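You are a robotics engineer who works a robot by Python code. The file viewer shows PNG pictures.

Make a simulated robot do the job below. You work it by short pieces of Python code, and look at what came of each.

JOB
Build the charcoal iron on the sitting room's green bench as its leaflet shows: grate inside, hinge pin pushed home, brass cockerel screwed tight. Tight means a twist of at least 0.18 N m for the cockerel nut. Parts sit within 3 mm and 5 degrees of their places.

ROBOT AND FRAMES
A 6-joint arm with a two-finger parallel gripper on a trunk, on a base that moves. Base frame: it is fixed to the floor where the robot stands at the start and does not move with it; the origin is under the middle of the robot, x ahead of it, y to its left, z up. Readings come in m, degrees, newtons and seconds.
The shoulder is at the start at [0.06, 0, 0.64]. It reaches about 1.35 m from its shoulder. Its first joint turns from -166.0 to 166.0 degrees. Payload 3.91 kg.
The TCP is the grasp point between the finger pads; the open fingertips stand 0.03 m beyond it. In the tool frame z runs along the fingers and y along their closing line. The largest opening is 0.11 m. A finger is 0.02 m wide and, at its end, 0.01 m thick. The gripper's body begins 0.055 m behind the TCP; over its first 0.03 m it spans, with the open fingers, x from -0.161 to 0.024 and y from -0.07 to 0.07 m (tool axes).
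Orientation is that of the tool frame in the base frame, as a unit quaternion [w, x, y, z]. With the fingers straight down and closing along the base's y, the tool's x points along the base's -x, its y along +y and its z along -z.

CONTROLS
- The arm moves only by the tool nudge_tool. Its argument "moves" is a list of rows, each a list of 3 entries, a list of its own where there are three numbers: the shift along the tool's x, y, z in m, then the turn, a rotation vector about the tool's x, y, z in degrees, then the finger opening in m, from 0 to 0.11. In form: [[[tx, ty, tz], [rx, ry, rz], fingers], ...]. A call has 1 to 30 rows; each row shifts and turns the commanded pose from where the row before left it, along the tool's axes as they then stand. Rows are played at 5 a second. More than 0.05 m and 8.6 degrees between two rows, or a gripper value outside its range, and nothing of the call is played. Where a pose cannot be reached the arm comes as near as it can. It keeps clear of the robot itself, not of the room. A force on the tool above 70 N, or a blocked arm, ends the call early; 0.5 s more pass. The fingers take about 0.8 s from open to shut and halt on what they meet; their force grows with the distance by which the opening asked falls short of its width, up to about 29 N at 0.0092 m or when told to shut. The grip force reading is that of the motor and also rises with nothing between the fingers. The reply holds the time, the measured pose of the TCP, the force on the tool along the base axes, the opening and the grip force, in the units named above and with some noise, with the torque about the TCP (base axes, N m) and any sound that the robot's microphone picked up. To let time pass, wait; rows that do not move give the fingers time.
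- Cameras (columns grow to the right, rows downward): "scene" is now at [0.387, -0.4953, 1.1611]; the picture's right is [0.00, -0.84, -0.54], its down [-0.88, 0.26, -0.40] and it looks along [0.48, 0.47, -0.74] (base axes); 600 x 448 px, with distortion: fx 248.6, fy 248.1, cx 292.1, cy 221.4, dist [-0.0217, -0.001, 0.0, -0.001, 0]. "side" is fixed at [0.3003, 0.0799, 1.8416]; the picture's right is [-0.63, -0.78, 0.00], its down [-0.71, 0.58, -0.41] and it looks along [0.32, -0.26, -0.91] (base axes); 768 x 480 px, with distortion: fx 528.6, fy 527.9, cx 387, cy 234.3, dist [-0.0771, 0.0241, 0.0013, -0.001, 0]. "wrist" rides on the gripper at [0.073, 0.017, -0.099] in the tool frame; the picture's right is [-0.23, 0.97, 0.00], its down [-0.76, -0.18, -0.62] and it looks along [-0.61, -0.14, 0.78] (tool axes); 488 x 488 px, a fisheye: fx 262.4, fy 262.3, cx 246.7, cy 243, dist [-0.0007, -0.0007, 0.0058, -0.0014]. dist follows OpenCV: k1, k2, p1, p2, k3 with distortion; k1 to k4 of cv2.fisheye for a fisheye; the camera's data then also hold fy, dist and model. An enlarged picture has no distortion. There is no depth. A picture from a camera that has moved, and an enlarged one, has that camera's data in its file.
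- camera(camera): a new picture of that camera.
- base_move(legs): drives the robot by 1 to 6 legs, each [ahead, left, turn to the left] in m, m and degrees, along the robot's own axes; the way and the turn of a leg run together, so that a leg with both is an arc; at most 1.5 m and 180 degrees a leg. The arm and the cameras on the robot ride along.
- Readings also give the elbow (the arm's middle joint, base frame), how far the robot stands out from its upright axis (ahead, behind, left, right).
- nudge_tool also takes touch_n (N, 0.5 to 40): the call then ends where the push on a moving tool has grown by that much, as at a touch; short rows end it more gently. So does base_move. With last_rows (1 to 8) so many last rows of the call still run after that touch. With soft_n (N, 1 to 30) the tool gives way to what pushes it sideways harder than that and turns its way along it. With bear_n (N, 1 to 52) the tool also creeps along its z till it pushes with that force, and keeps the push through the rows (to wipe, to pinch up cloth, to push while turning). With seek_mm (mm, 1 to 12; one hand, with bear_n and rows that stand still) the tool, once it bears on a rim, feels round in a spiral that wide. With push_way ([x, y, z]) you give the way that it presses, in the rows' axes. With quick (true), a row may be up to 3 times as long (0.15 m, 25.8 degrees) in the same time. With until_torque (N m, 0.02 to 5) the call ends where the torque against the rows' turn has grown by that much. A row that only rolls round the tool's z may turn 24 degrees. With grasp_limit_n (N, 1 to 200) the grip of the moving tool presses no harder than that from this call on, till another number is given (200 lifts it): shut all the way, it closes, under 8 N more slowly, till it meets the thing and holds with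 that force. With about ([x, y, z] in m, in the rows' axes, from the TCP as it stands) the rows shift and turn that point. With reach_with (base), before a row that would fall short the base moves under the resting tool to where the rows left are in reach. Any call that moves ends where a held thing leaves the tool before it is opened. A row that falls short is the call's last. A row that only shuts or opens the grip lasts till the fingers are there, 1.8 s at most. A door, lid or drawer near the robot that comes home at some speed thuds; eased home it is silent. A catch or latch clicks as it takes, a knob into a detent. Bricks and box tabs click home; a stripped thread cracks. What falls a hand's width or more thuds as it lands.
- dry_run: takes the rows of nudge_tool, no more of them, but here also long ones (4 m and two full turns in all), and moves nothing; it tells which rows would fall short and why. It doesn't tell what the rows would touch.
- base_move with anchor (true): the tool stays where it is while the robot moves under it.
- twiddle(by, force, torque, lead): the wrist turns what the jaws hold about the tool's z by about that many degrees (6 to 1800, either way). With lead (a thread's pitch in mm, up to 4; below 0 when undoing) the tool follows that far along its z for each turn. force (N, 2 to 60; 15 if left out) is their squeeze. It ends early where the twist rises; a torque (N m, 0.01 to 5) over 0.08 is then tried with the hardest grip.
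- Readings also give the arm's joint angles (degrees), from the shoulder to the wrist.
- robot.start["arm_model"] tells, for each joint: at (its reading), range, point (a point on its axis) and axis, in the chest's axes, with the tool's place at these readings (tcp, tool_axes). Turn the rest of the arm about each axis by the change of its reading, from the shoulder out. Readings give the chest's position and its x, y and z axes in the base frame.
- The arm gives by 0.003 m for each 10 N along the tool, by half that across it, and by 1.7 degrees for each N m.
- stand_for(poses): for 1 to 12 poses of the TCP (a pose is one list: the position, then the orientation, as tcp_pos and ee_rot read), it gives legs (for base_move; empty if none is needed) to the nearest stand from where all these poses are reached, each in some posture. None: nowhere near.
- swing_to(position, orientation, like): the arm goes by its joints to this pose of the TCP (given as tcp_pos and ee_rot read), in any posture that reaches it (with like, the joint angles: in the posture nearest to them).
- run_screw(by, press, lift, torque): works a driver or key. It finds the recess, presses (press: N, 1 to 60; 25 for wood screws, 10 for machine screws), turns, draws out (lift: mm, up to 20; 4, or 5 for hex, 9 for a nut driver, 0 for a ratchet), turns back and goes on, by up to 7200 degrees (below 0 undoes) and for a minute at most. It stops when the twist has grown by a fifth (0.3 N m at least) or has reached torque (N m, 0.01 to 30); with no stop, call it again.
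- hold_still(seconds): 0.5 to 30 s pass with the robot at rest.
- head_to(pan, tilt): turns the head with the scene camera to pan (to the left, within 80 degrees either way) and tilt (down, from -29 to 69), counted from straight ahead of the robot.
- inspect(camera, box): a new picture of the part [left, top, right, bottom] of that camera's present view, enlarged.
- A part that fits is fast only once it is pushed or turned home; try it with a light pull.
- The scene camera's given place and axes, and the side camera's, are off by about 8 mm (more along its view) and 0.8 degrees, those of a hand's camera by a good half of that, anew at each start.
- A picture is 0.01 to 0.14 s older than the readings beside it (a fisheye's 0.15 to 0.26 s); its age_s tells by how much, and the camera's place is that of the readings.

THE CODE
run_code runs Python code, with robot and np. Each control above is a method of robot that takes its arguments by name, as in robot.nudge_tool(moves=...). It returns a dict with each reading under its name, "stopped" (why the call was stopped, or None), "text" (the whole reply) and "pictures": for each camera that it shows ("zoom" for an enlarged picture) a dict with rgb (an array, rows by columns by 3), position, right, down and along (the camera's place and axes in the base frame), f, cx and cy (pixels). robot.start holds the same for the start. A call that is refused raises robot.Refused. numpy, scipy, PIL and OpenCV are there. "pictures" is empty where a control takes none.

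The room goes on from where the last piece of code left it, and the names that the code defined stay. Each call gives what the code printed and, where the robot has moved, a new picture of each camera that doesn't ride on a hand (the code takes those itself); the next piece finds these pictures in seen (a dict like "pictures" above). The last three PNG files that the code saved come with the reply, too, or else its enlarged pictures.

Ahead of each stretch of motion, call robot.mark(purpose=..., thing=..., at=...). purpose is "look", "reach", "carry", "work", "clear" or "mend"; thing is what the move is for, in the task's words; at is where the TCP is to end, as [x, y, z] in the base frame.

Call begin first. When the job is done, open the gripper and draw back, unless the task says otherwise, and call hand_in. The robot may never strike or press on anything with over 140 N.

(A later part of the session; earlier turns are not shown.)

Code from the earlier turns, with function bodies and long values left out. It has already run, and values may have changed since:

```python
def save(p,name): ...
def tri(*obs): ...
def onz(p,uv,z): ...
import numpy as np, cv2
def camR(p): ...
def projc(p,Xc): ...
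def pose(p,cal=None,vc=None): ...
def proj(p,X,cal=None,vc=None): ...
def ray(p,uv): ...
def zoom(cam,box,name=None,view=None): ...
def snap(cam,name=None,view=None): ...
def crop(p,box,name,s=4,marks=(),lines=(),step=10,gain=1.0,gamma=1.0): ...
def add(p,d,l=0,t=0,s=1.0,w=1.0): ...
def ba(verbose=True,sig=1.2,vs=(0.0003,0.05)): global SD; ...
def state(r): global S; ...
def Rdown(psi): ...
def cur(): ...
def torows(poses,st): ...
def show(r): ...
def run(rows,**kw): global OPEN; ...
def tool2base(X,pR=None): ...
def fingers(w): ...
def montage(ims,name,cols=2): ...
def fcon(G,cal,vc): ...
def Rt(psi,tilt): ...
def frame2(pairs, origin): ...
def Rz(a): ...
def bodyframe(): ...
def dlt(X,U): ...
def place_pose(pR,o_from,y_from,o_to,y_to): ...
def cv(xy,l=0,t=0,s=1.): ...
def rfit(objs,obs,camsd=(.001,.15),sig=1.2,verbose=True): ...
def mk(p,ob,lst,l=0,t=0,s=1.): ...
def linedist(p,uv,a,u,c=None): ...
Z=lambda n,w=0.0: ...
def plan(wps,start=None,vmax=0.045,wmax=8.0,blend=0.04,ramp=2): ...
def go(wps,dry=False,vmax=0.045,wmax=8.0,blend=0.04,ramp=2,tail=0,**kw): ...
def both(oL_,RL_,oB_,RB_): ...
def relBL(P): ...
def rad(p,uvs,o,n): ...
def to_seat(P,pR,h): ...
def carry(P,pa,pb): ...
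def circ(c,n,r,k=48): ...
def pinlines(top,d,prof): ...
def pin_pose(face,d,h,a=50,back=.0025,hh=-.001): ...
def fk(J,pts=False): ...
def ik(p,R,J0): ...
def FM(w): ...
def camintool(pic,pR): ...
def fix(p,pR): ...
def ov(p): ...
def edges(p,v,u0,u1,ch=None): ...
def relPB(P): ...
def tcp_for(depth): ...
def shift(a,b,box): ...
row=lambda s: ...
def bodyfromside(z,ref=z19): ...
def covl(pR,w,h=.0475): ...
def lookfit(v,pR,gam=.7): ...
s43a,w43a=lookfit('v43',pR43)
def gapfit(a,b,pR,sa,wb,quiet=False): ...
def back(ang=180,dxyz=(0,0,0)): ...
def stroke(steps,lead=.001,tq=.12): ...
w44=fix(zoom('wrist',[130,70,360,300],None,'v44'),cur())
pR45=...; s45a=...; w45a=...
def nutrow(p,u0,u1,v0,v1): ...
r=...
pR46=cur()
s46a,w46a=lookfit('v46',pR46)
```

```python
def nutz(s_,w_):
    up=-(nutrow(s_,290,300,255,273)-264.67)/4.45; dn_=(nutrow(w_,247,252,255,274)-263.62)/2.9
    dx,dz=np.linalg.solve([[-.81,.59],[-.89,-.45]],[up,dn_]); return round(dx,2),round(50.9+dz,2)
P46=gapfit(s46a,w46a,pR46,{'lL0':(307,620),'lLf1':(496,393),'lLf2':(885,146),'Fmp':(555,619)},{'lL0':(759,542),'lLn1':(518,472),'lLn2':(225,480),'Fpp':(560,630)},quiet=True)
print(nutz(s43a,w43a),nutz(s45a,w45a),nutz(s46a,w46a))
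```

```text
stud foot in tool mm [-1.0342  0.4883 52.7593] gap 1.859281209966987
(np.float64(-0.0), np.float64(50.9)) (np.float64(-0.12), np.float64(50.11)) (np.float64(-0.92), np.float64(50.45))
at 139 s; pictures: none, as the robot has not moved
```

```python
for k in range(2):
    r=back(180,(-.0005,0,.0008) if k==0 else (0,0,0))
    if r['stopped'] or S['width']>.009: break
    r=stroke([12,22,22,22,22,22,22,22,14],lead=.001)
    if r['stopped']: break
pR47=cur(); s47a,w47a=lookfit('v47',pR47); print(nutz(s47a,w47a))
```

```text
t 142.3 tcp [0.6289 0.0967 0.8936] z [ 0.0022  0.0017 -1.    ] psi 164.94 F [-0.8, -2.3, 2.0] T [-0.11, 0.06, 0.02] w 0.0075 g 28.9 J [-9.5, -0.6, 0.0, 109.5, 0.1, 70.8, -155.4] stop None
  | mean force: [0.27, -0.24, 0.32] | joints allow a turn about the tool's z of: [320.0, -10.0]
t 144.6 tcp [0.6286 0.0943 0.8925] z [-0.002   0.0003 -1.    ] psi -15.06 F [0.9, -2.6, 2.7] T [0.0, 0.27, 0.05] w 0.0075 g 28.7 J [-9.5, -0.5, 0.0, 109.4, 0.0, 71.0, 24.5] stop None
  | mean force: [2.3, -1.15, 0.68] | joints allow a turn about the tool's z of: [140.0, -190.0]
t 148.1 tcp [0.6287 0.0968 0.8931] z [ 0.0017 -0.0022 -1.    ] psi 164.94 F [0.5, -1.1, 4.3] T [0.0, -0.08, -0.01] w 0.0075 g 29.4 J [-9.6, -0.6, 0.0, 109.4, -0.2, 71.0, -155.3] stop None
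  | mean force: [0.28, -0.02, 0.17] | joints allow a turn about the tool's z of: [320.0, -10.0]
t 150.5 tcp [0.629  0.0965 0.8923] z [-0.0003 -0.002  -1.    ] psi -15.06 F [1.0, -2.8, 2.8] T [0.04, 0.21, 0.04] w 0.0075 g 29.2 J [-9.6, -0.5, 0.0, 109.4, 0.0, 71.0, 24.7] stop None
  | mean force: [1.85, -1.6, 1.0] | joints allow a turn about the tool's z of: [140.0, -190.0]
(np.float64(-0.42), np.float64(50.67))
at 151 s; pictures: scene, side, a.png, b.png
```

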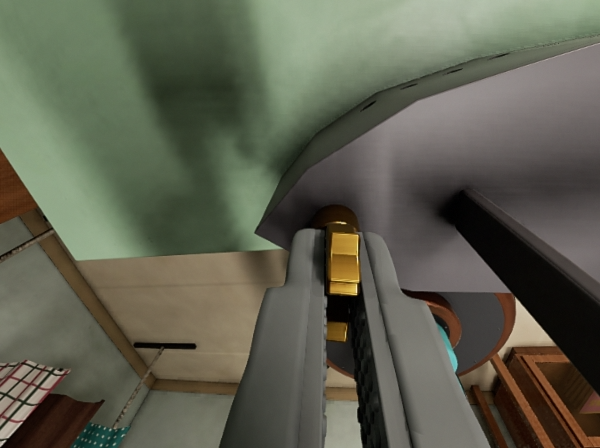

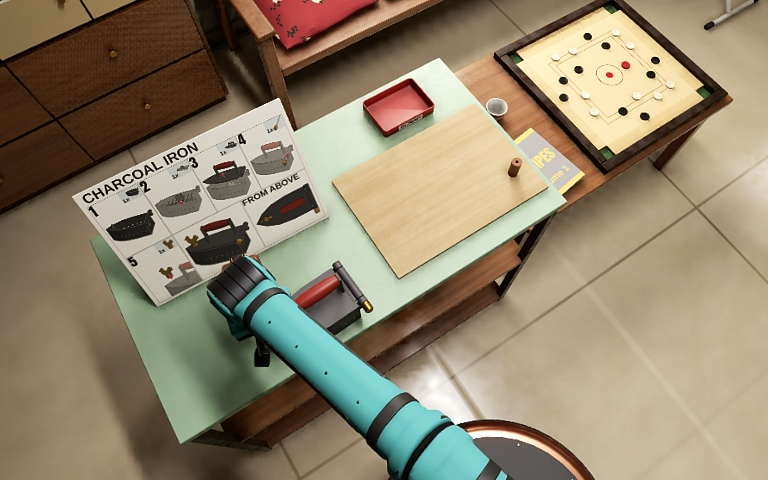

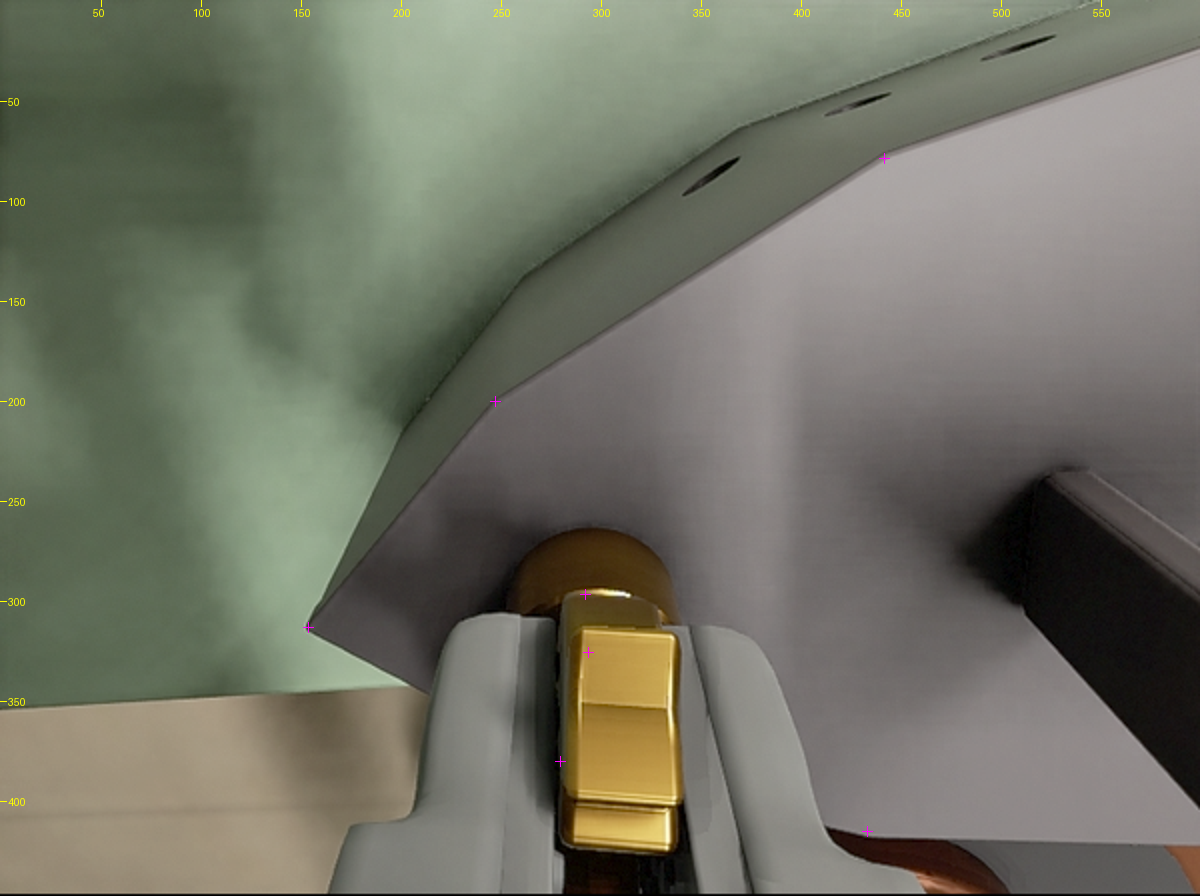

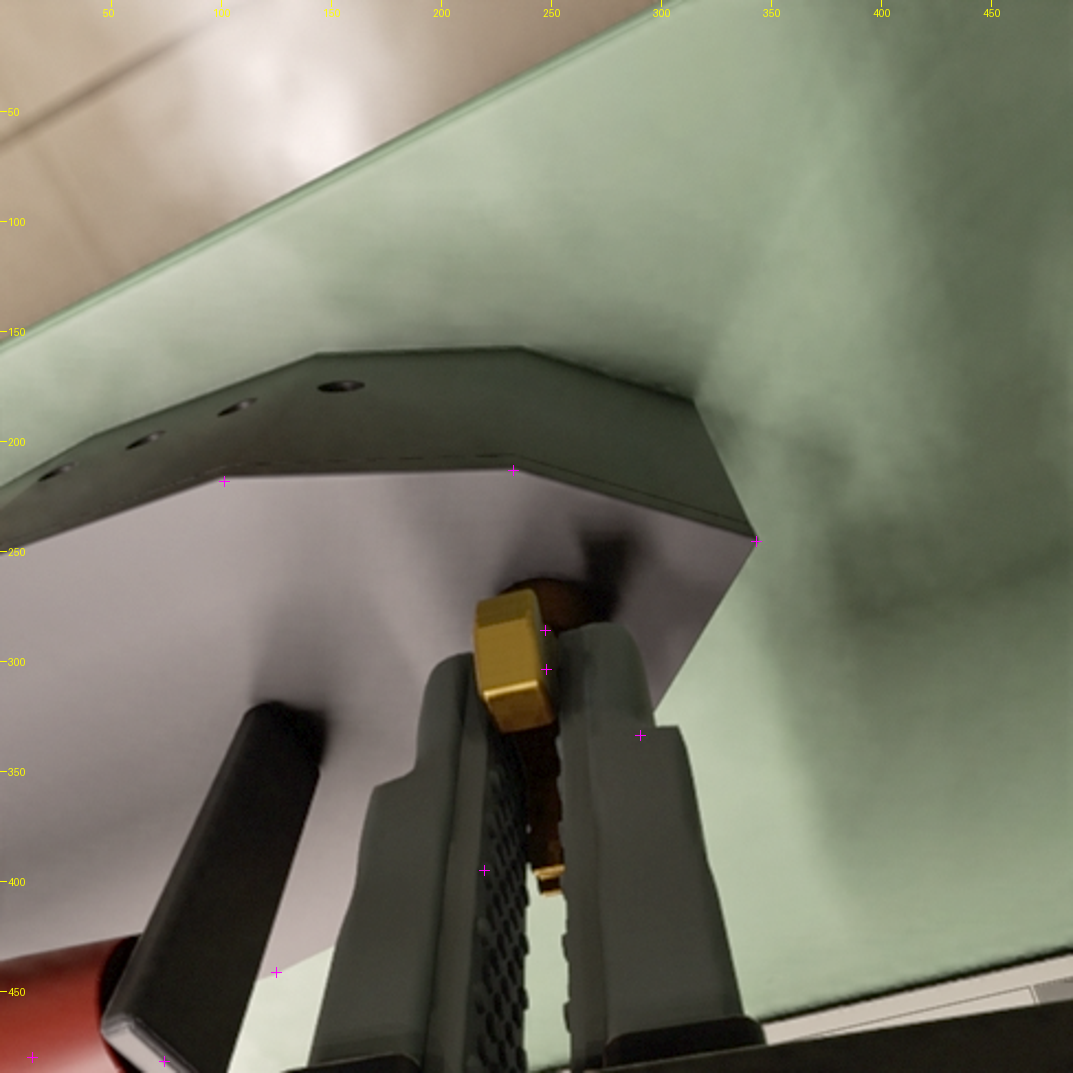

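```python
P47=gapfit(s47a,w47a,pR47,{'lL0':(305,626),'lLf1':(494,400),'lLf2':(884,153),'Fmp':(555,619)},{'lL0':(759,540),'lLn1':(517,470),'lLn2':(222,478),'Fpp':(560,630)},quiet=True)
for k in range(3):
    r=back(180,(.0002,-.0002,.0002) if k==0 else (0,0,0))
    if r['stopped'] or S['width']>.009: break
    r=stroke([12]*15 if k==0 else [9]*20,lead=.001,tq=.09)
    if r['stopped'] or S['wrist_torque'][2]>.1: break
pR48=cur(); s48a,w48a=lookfit('v48',pR48)
```

```text
stud foot in tool mm [-0.4771  0.5702 52.1262] gap 1.2261569136031198
t 154.4 tcp [0.6288 0.0965 0.8925] z [ 0.002  -0.0003 -1.    ] psi 165.18 F [0.4, -0.1, 0.4] T [0.0, -0.12, 0.02] w 0.0075 g 30.0 J [-9.6, -0.6, 0.0, 109.5, -0.1, 70.9, -155.5] stop None
  | mean force: [0.24, -0.27, 0.4] | joints allow a turn about the tool's z of: [320.0, -10.0]
t 157.8 tcp [0.6292 0.0964 0.8919] z [ 0.0038  0.0023 -1.    ] psi 8.38 F [0.6, -0.1, 0.2] T [-0.01, -0.05, -0.16] w 0.0075 g 29.5 J [-9.5, -0.6, 0.0, 109.5, 0.0, 70.8, 1.2] stop stopped in row 15: the torque grew by the amount asked; the commanded pose is now the measured one
  | joints allow a turn about the tool's z of: [170.0, -170.0] | stopped in row 15: the torque grew by the amount asked; the commanded pose is now the measured one
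at 158 s; pictures: scene, side, a.png, b.png
```

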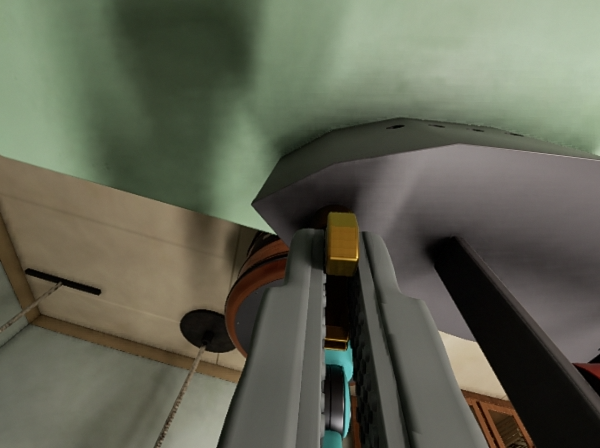

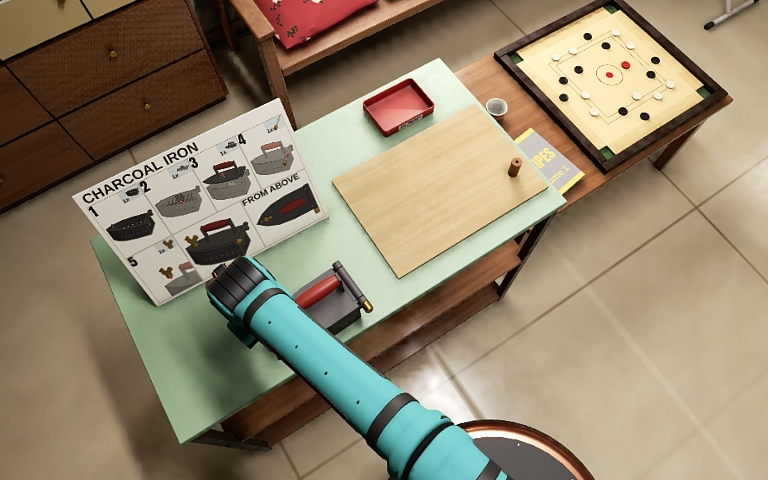

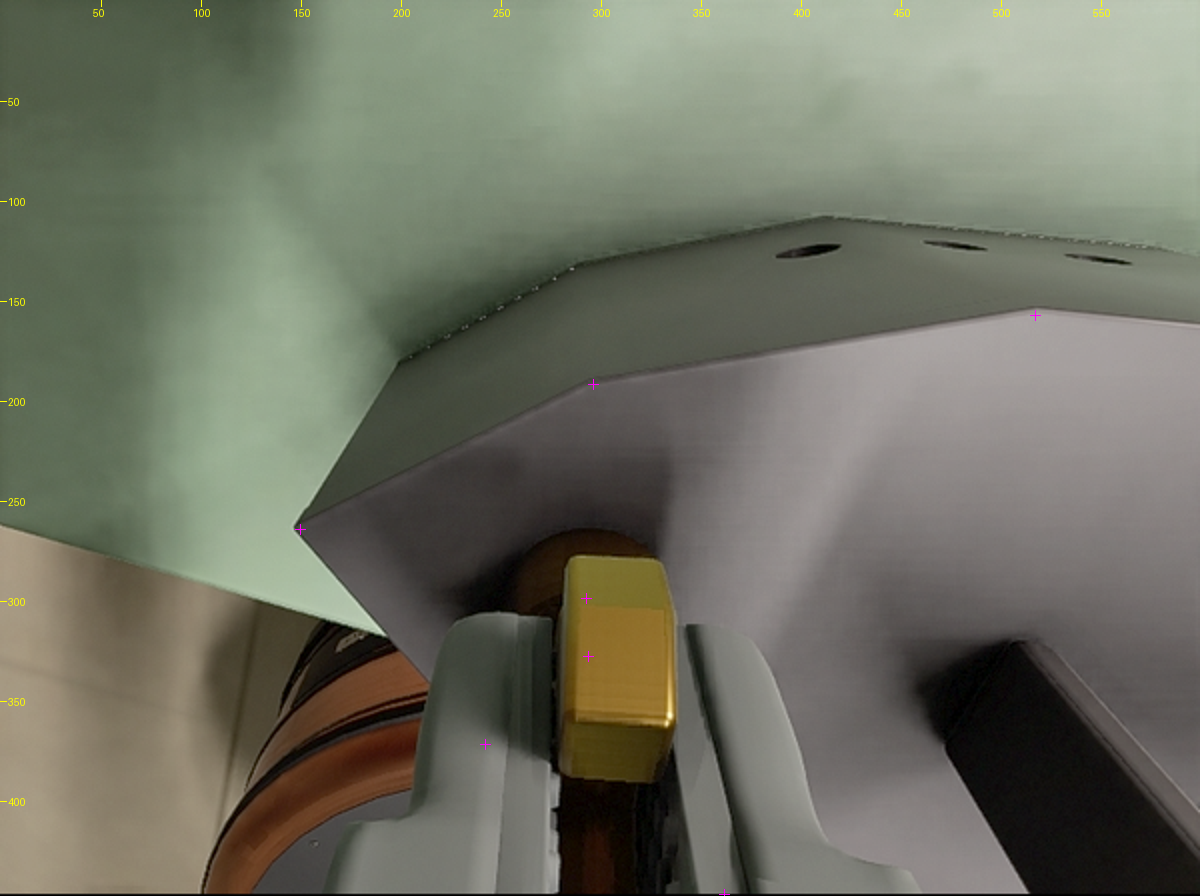

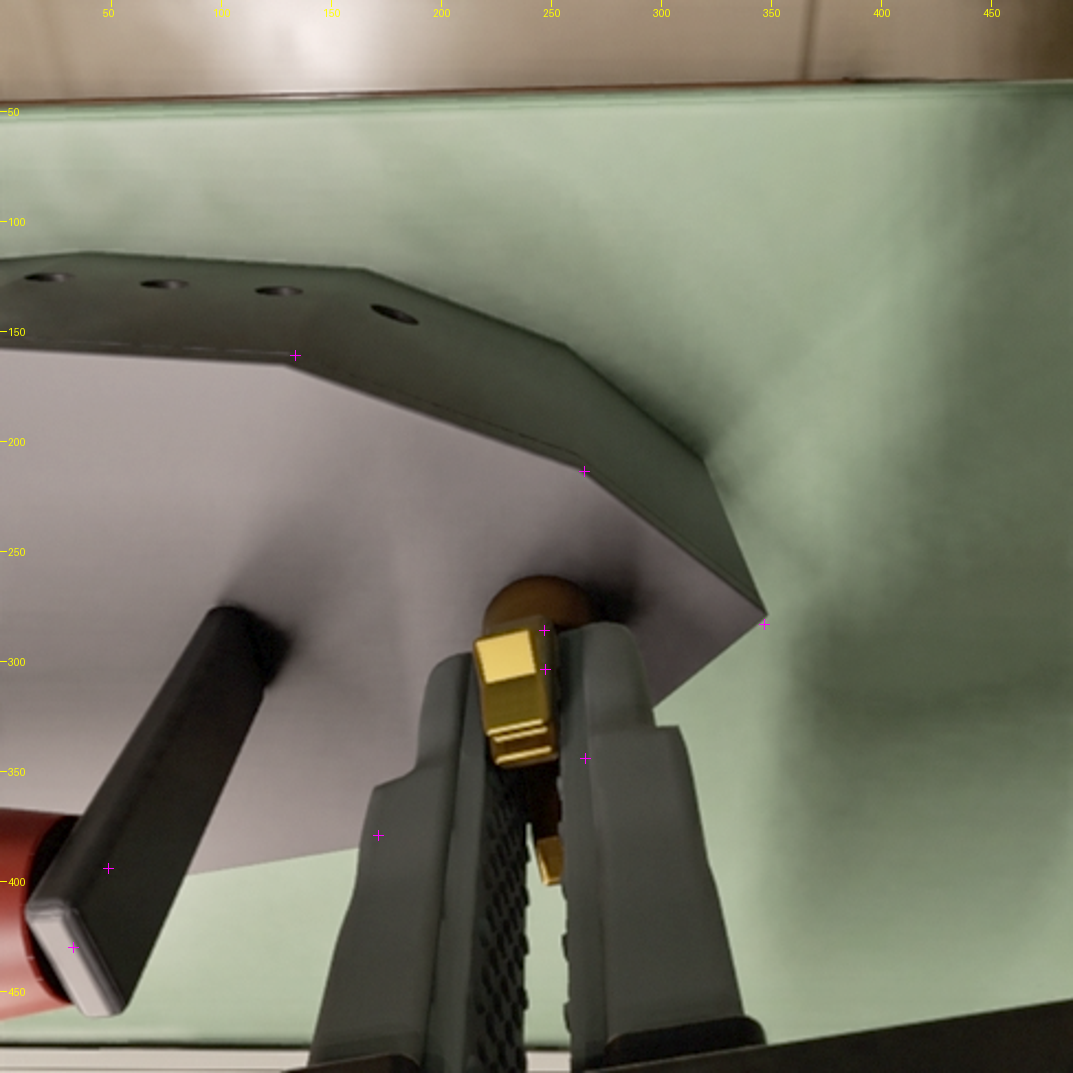

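```python
log=[]
for k in range(4):
    r=run([[[0,0,0],[0,0,1.5],0.0]]*2+Z(2)); log.append((S['joint angles'][6],S['wrist_torque'][2]))
    if r['stopped'] or S['wrist_torque'][2]>.24: break
print(log)
pR49=cur(); s49a,w49a=lookfit('v49',pR49)
```

```text
t 158.7 tcp [0.6292 0.0964 0.8919] z [ 0.002   0.0001 -1.    ] psi 5.96 F [0.4, -0.2, -0.5] T [-0.04, -0.03, 0.19] w 0.0075 g 28.8 J [-9.5, -0.5, 0.0, 109.5, 0.0, 70.8, 3.6] stop None
  | mean force: [0.58, -0.5, 1.12] | joints allow a turn about the tool's z of: [160.0, -170.0]
t 159.6 tcp [0.6292 0.0964 0.8919] z [ 0.002   0.0001 -1.    ] psi 3.21 F [0.9, -1.3, 0.5] T [0.0, -0.13, 0.25] w 0.0075 g 28.9 J [-9.6, -0.5, 0.0, 109.5, 0.0, 70.8, 6.3] stop None
  | mean force: [0.23, -1.22, 0.32] | joints allow a turn about the tool's z of: [160.0, -180.0]
[(3.6, 0.19), (6.3, 0.25)]
at 160 s; pictures: scene, side, a.png, b.png
```

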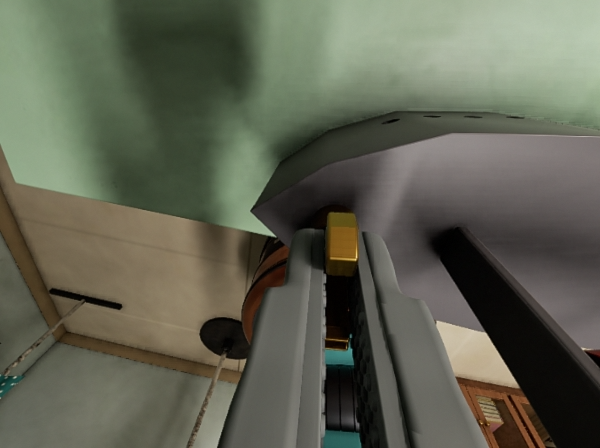

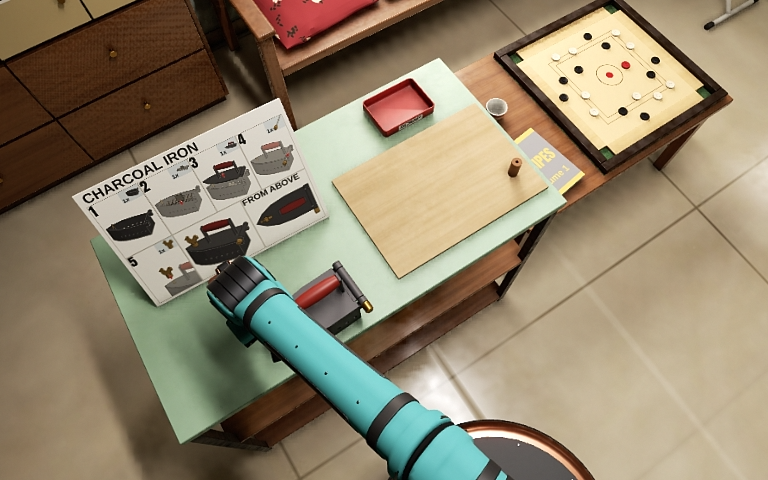

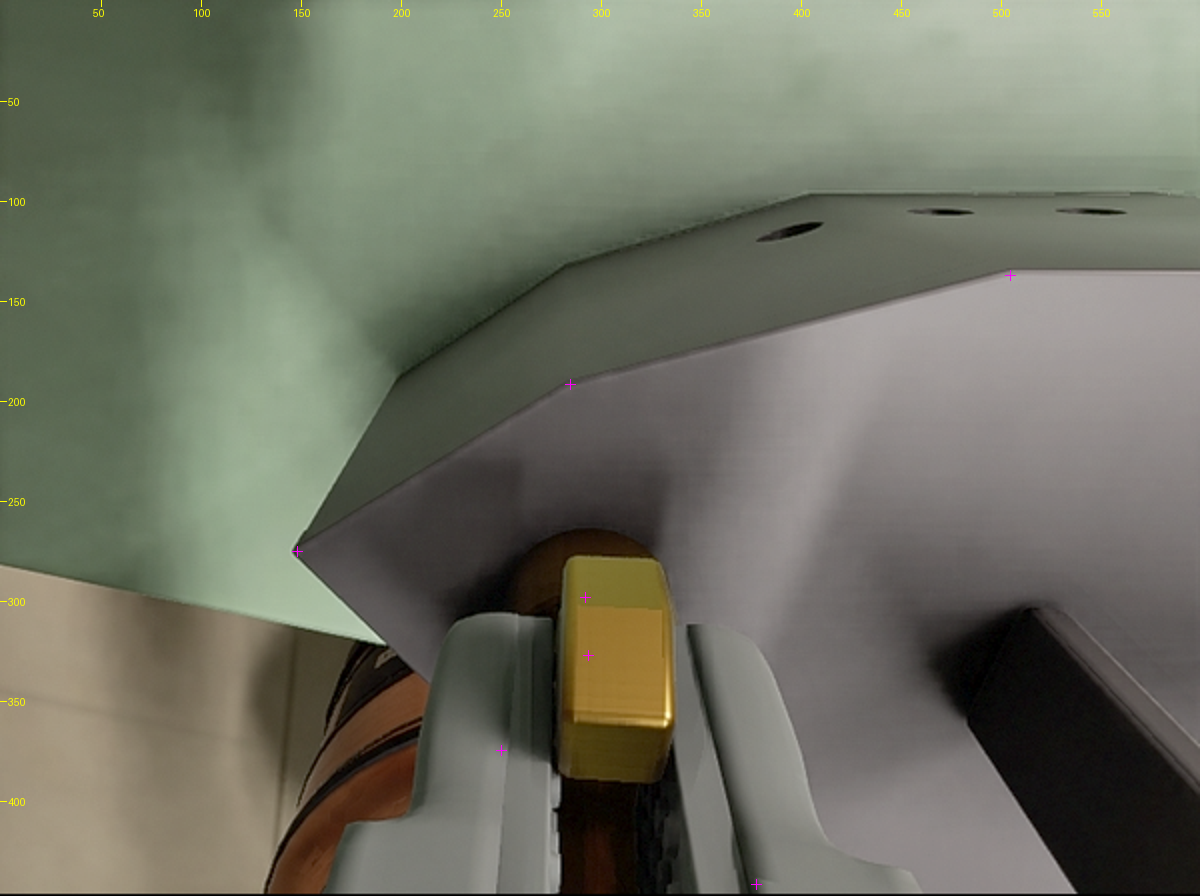

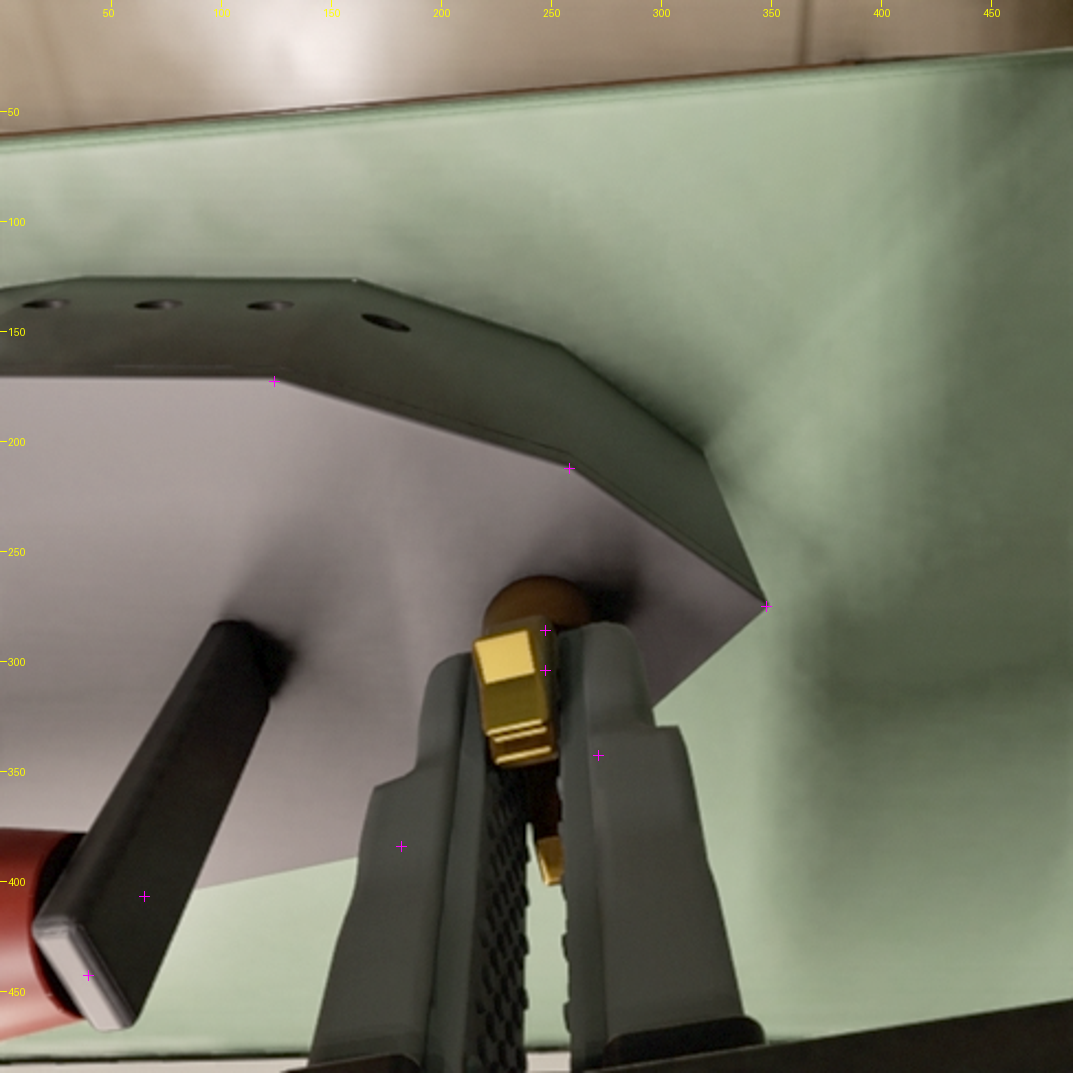

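```python
r=run([[[0,0,0],[0,0,1.5],0.0]]*2+Z(2))
r=robot.hold_still(seconds=0.6); show(r)
pR50=cur(); s50a=fix(zoom('scene',[170,60,500,306],None,'v50'),pR50); w50a=fix(zoom('wrist',[130,70,360,300],None,'v50'),pR50); print(nutz(s50a,w50a))
```

```text
t 160.5 tcp [0.6292 0.0964 0.8919] z [-0.002 -0.    -1.   ] psi 0.34 F [-1.6, -2.0, -1.6] T [0.03, 0.05, 0.3] w 0.0075 g 29.0 J [-9.5, -0.5, 0.0, 109.5, 0.0, 70.9, 9.3] stop None
  | mean force: [-0.3, -1.64, -0.48] | joints allow a turn about the tool's z of: [160.0, -180.0]
t 161.1 tcp [0.6292 0.0964 0.8919] z [-0.     0.002 -1.   ] psi 0.11 F [-1.6, -1.5, -0.3] T [0.07, -0.21, 0.26] w 0.0075 g 30.0 J [-9.5, -0.5, 0.0, 109.5, 0.0, 70.9, 9.4] stop None
  | mean force: [0.38, -1.39, 0.49]
(np.float64(-0.26), np.float64(50.77))
at 161 s; pictures: scene, side, 306_zoom.png, 307_zoom.png
```

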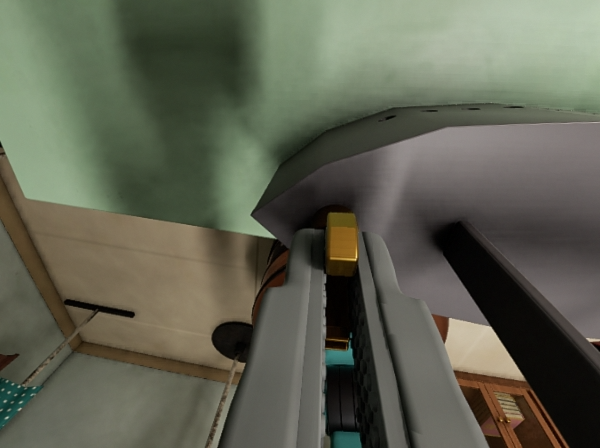

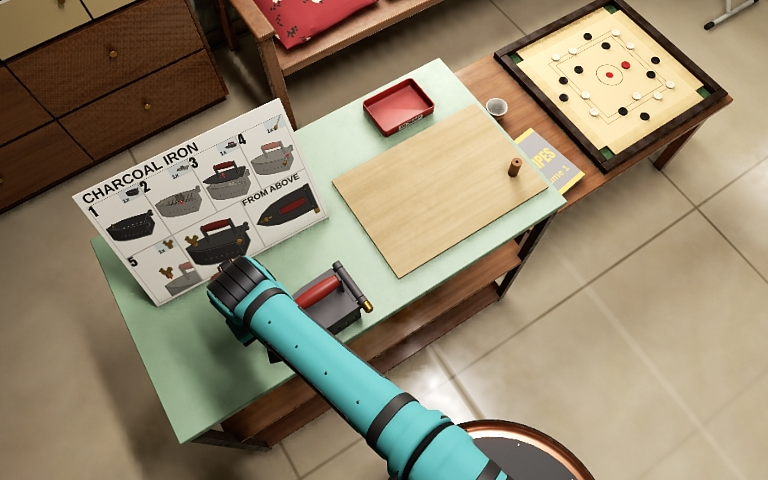

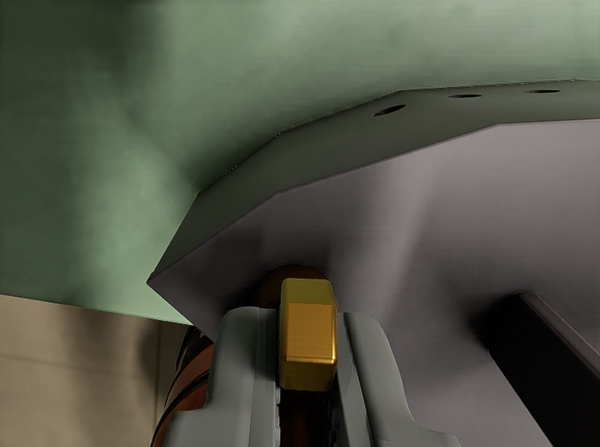

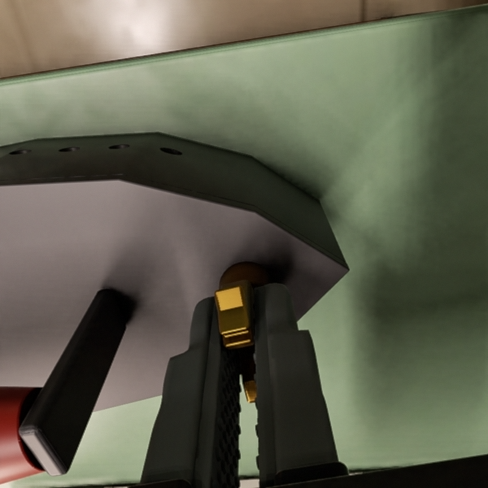

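```python
p,R=cur(); end=np.array([0.44,0.09,1.04])
robot.mark(purpose='clear',thing='brass cockerel',at=[float(v) for v in end])
r=run(Z(1,.035))
p,R=cur()
r=go([(p+[0,0,.075],R,.04),(p+[-.05,0,.135],R,.07),(end,Rt(0,25),.09)],vmax=.035,blend=.025,tail=2)
zf=zoom('side',[245,245,395,365],'a.png'); sf=snap('scene',None,'vf'); wf=snap('wrist','b.png','vf')
```

```text
t 161.7 tcp [0.6291 0.0968 0.8928] z [ 0.  0. -1.] psi -0.23 F [0.7, 0.6, -0.8] T [-0.03, 0.0, 0.07] w 0.0346 g 0.0 J [-9.6, -0.5, 0.0, 109.4, 0.0, 71.0, 9.9] stop None
  | mean force: [0.03, -0.51, -1.12] | joints allow a turn about the tool's z of: [160.0, -180.0]
t 164.8 tcp [0.4401 0.0877 1.0387] z [ 0.4237  0.0011 -0.9058] psi -0.27 F [-0.7, -0.7, 0.0] T [0.0, 0.0, -0.02] w 0.09 g 0.1 J [-16.8, -28.6, 0.0, 118.9, -7.6, 65.8, 18.6] stop None
  | mean force: [0.0, 0.06, -0.12] | joints allow a turn about the tool's z of: [150.0, -190.0]
at 165 s; pictures: scene, side, a.png, b.png
```

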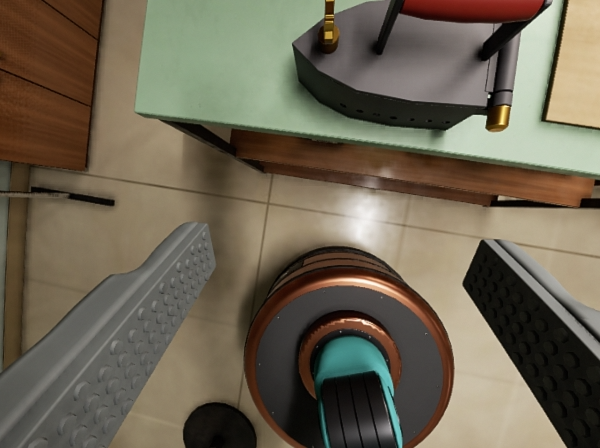

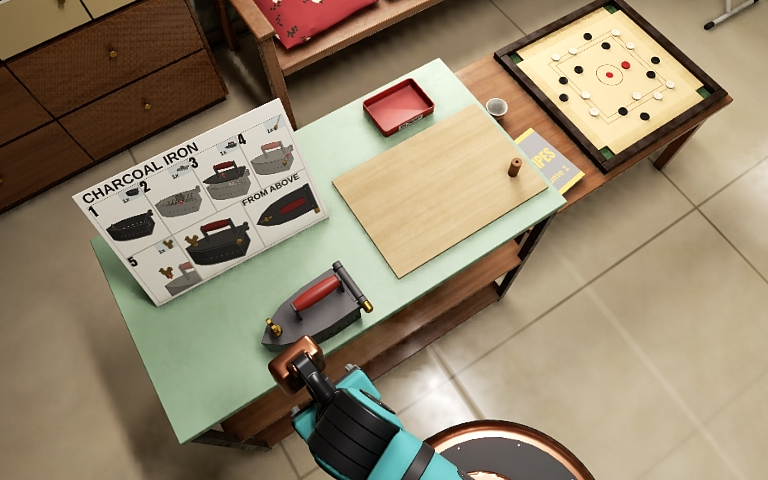

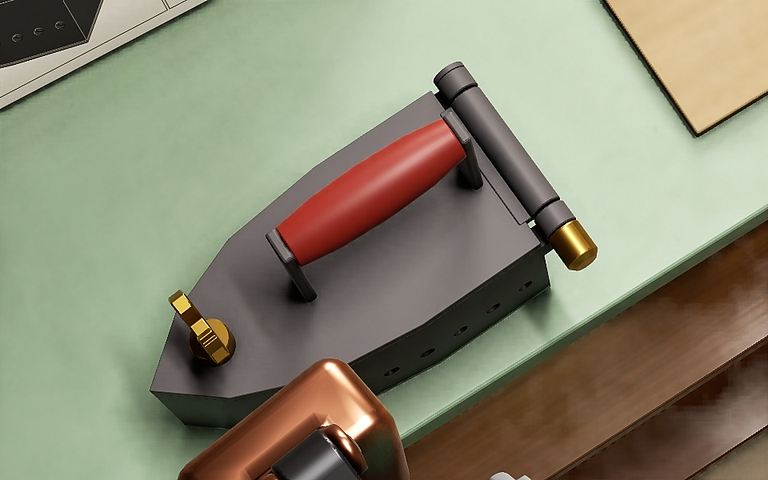

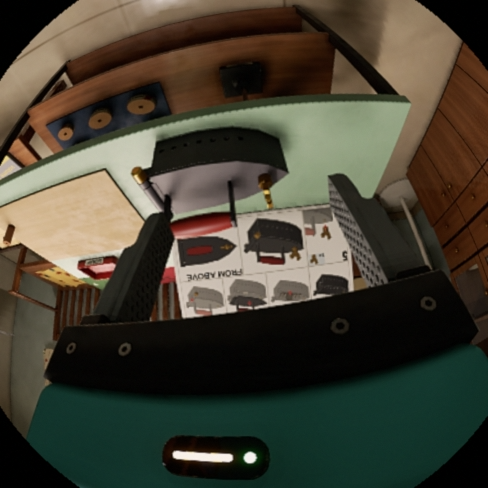

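```python
from PIL import Image
def _z(cam, box, fn):
    r = robot.inspect(camera=cam, box=box)
    p = r['pictures']['zoom']
    Image.fromarray(np.asarray(p['rgb']).astype('uint8')).save(fn)
    return r
r=_z('scene',[250,0,590,250],'a.png')
r=_z('scene',[290,0,390,75],'b.png')
r=_z('scene',[450,65,550,140],'c.png')
print(r['text'][:800])
```

```text
5.52 times; it has an f, cx and cy of its own
at 165 s; pictures: a.png, b.png, c.png
```

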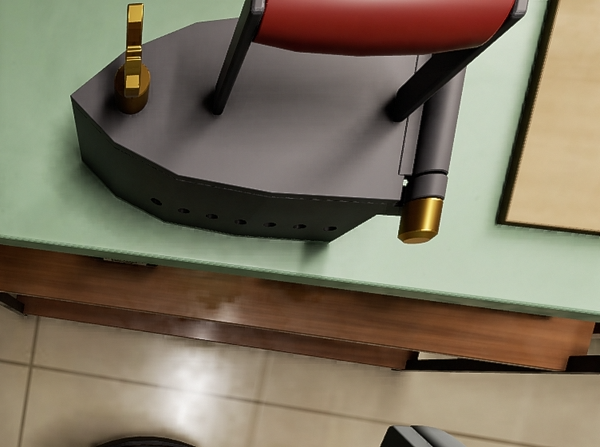

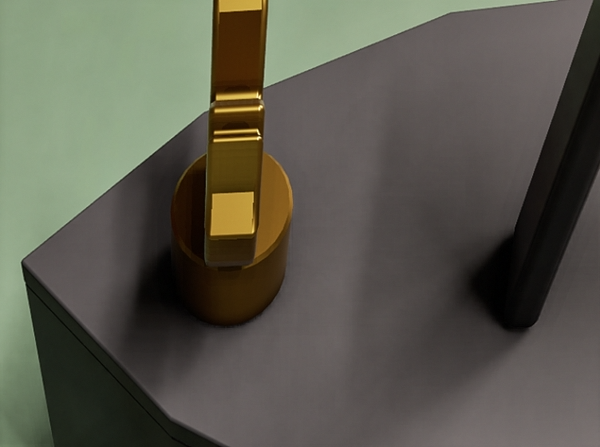

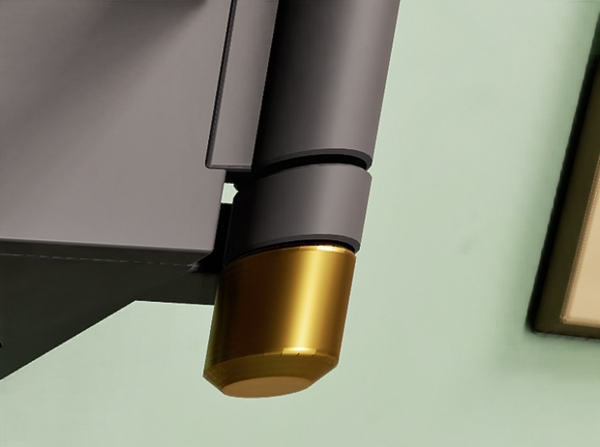

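Request:
hand_in()

```text
Handed in.
```

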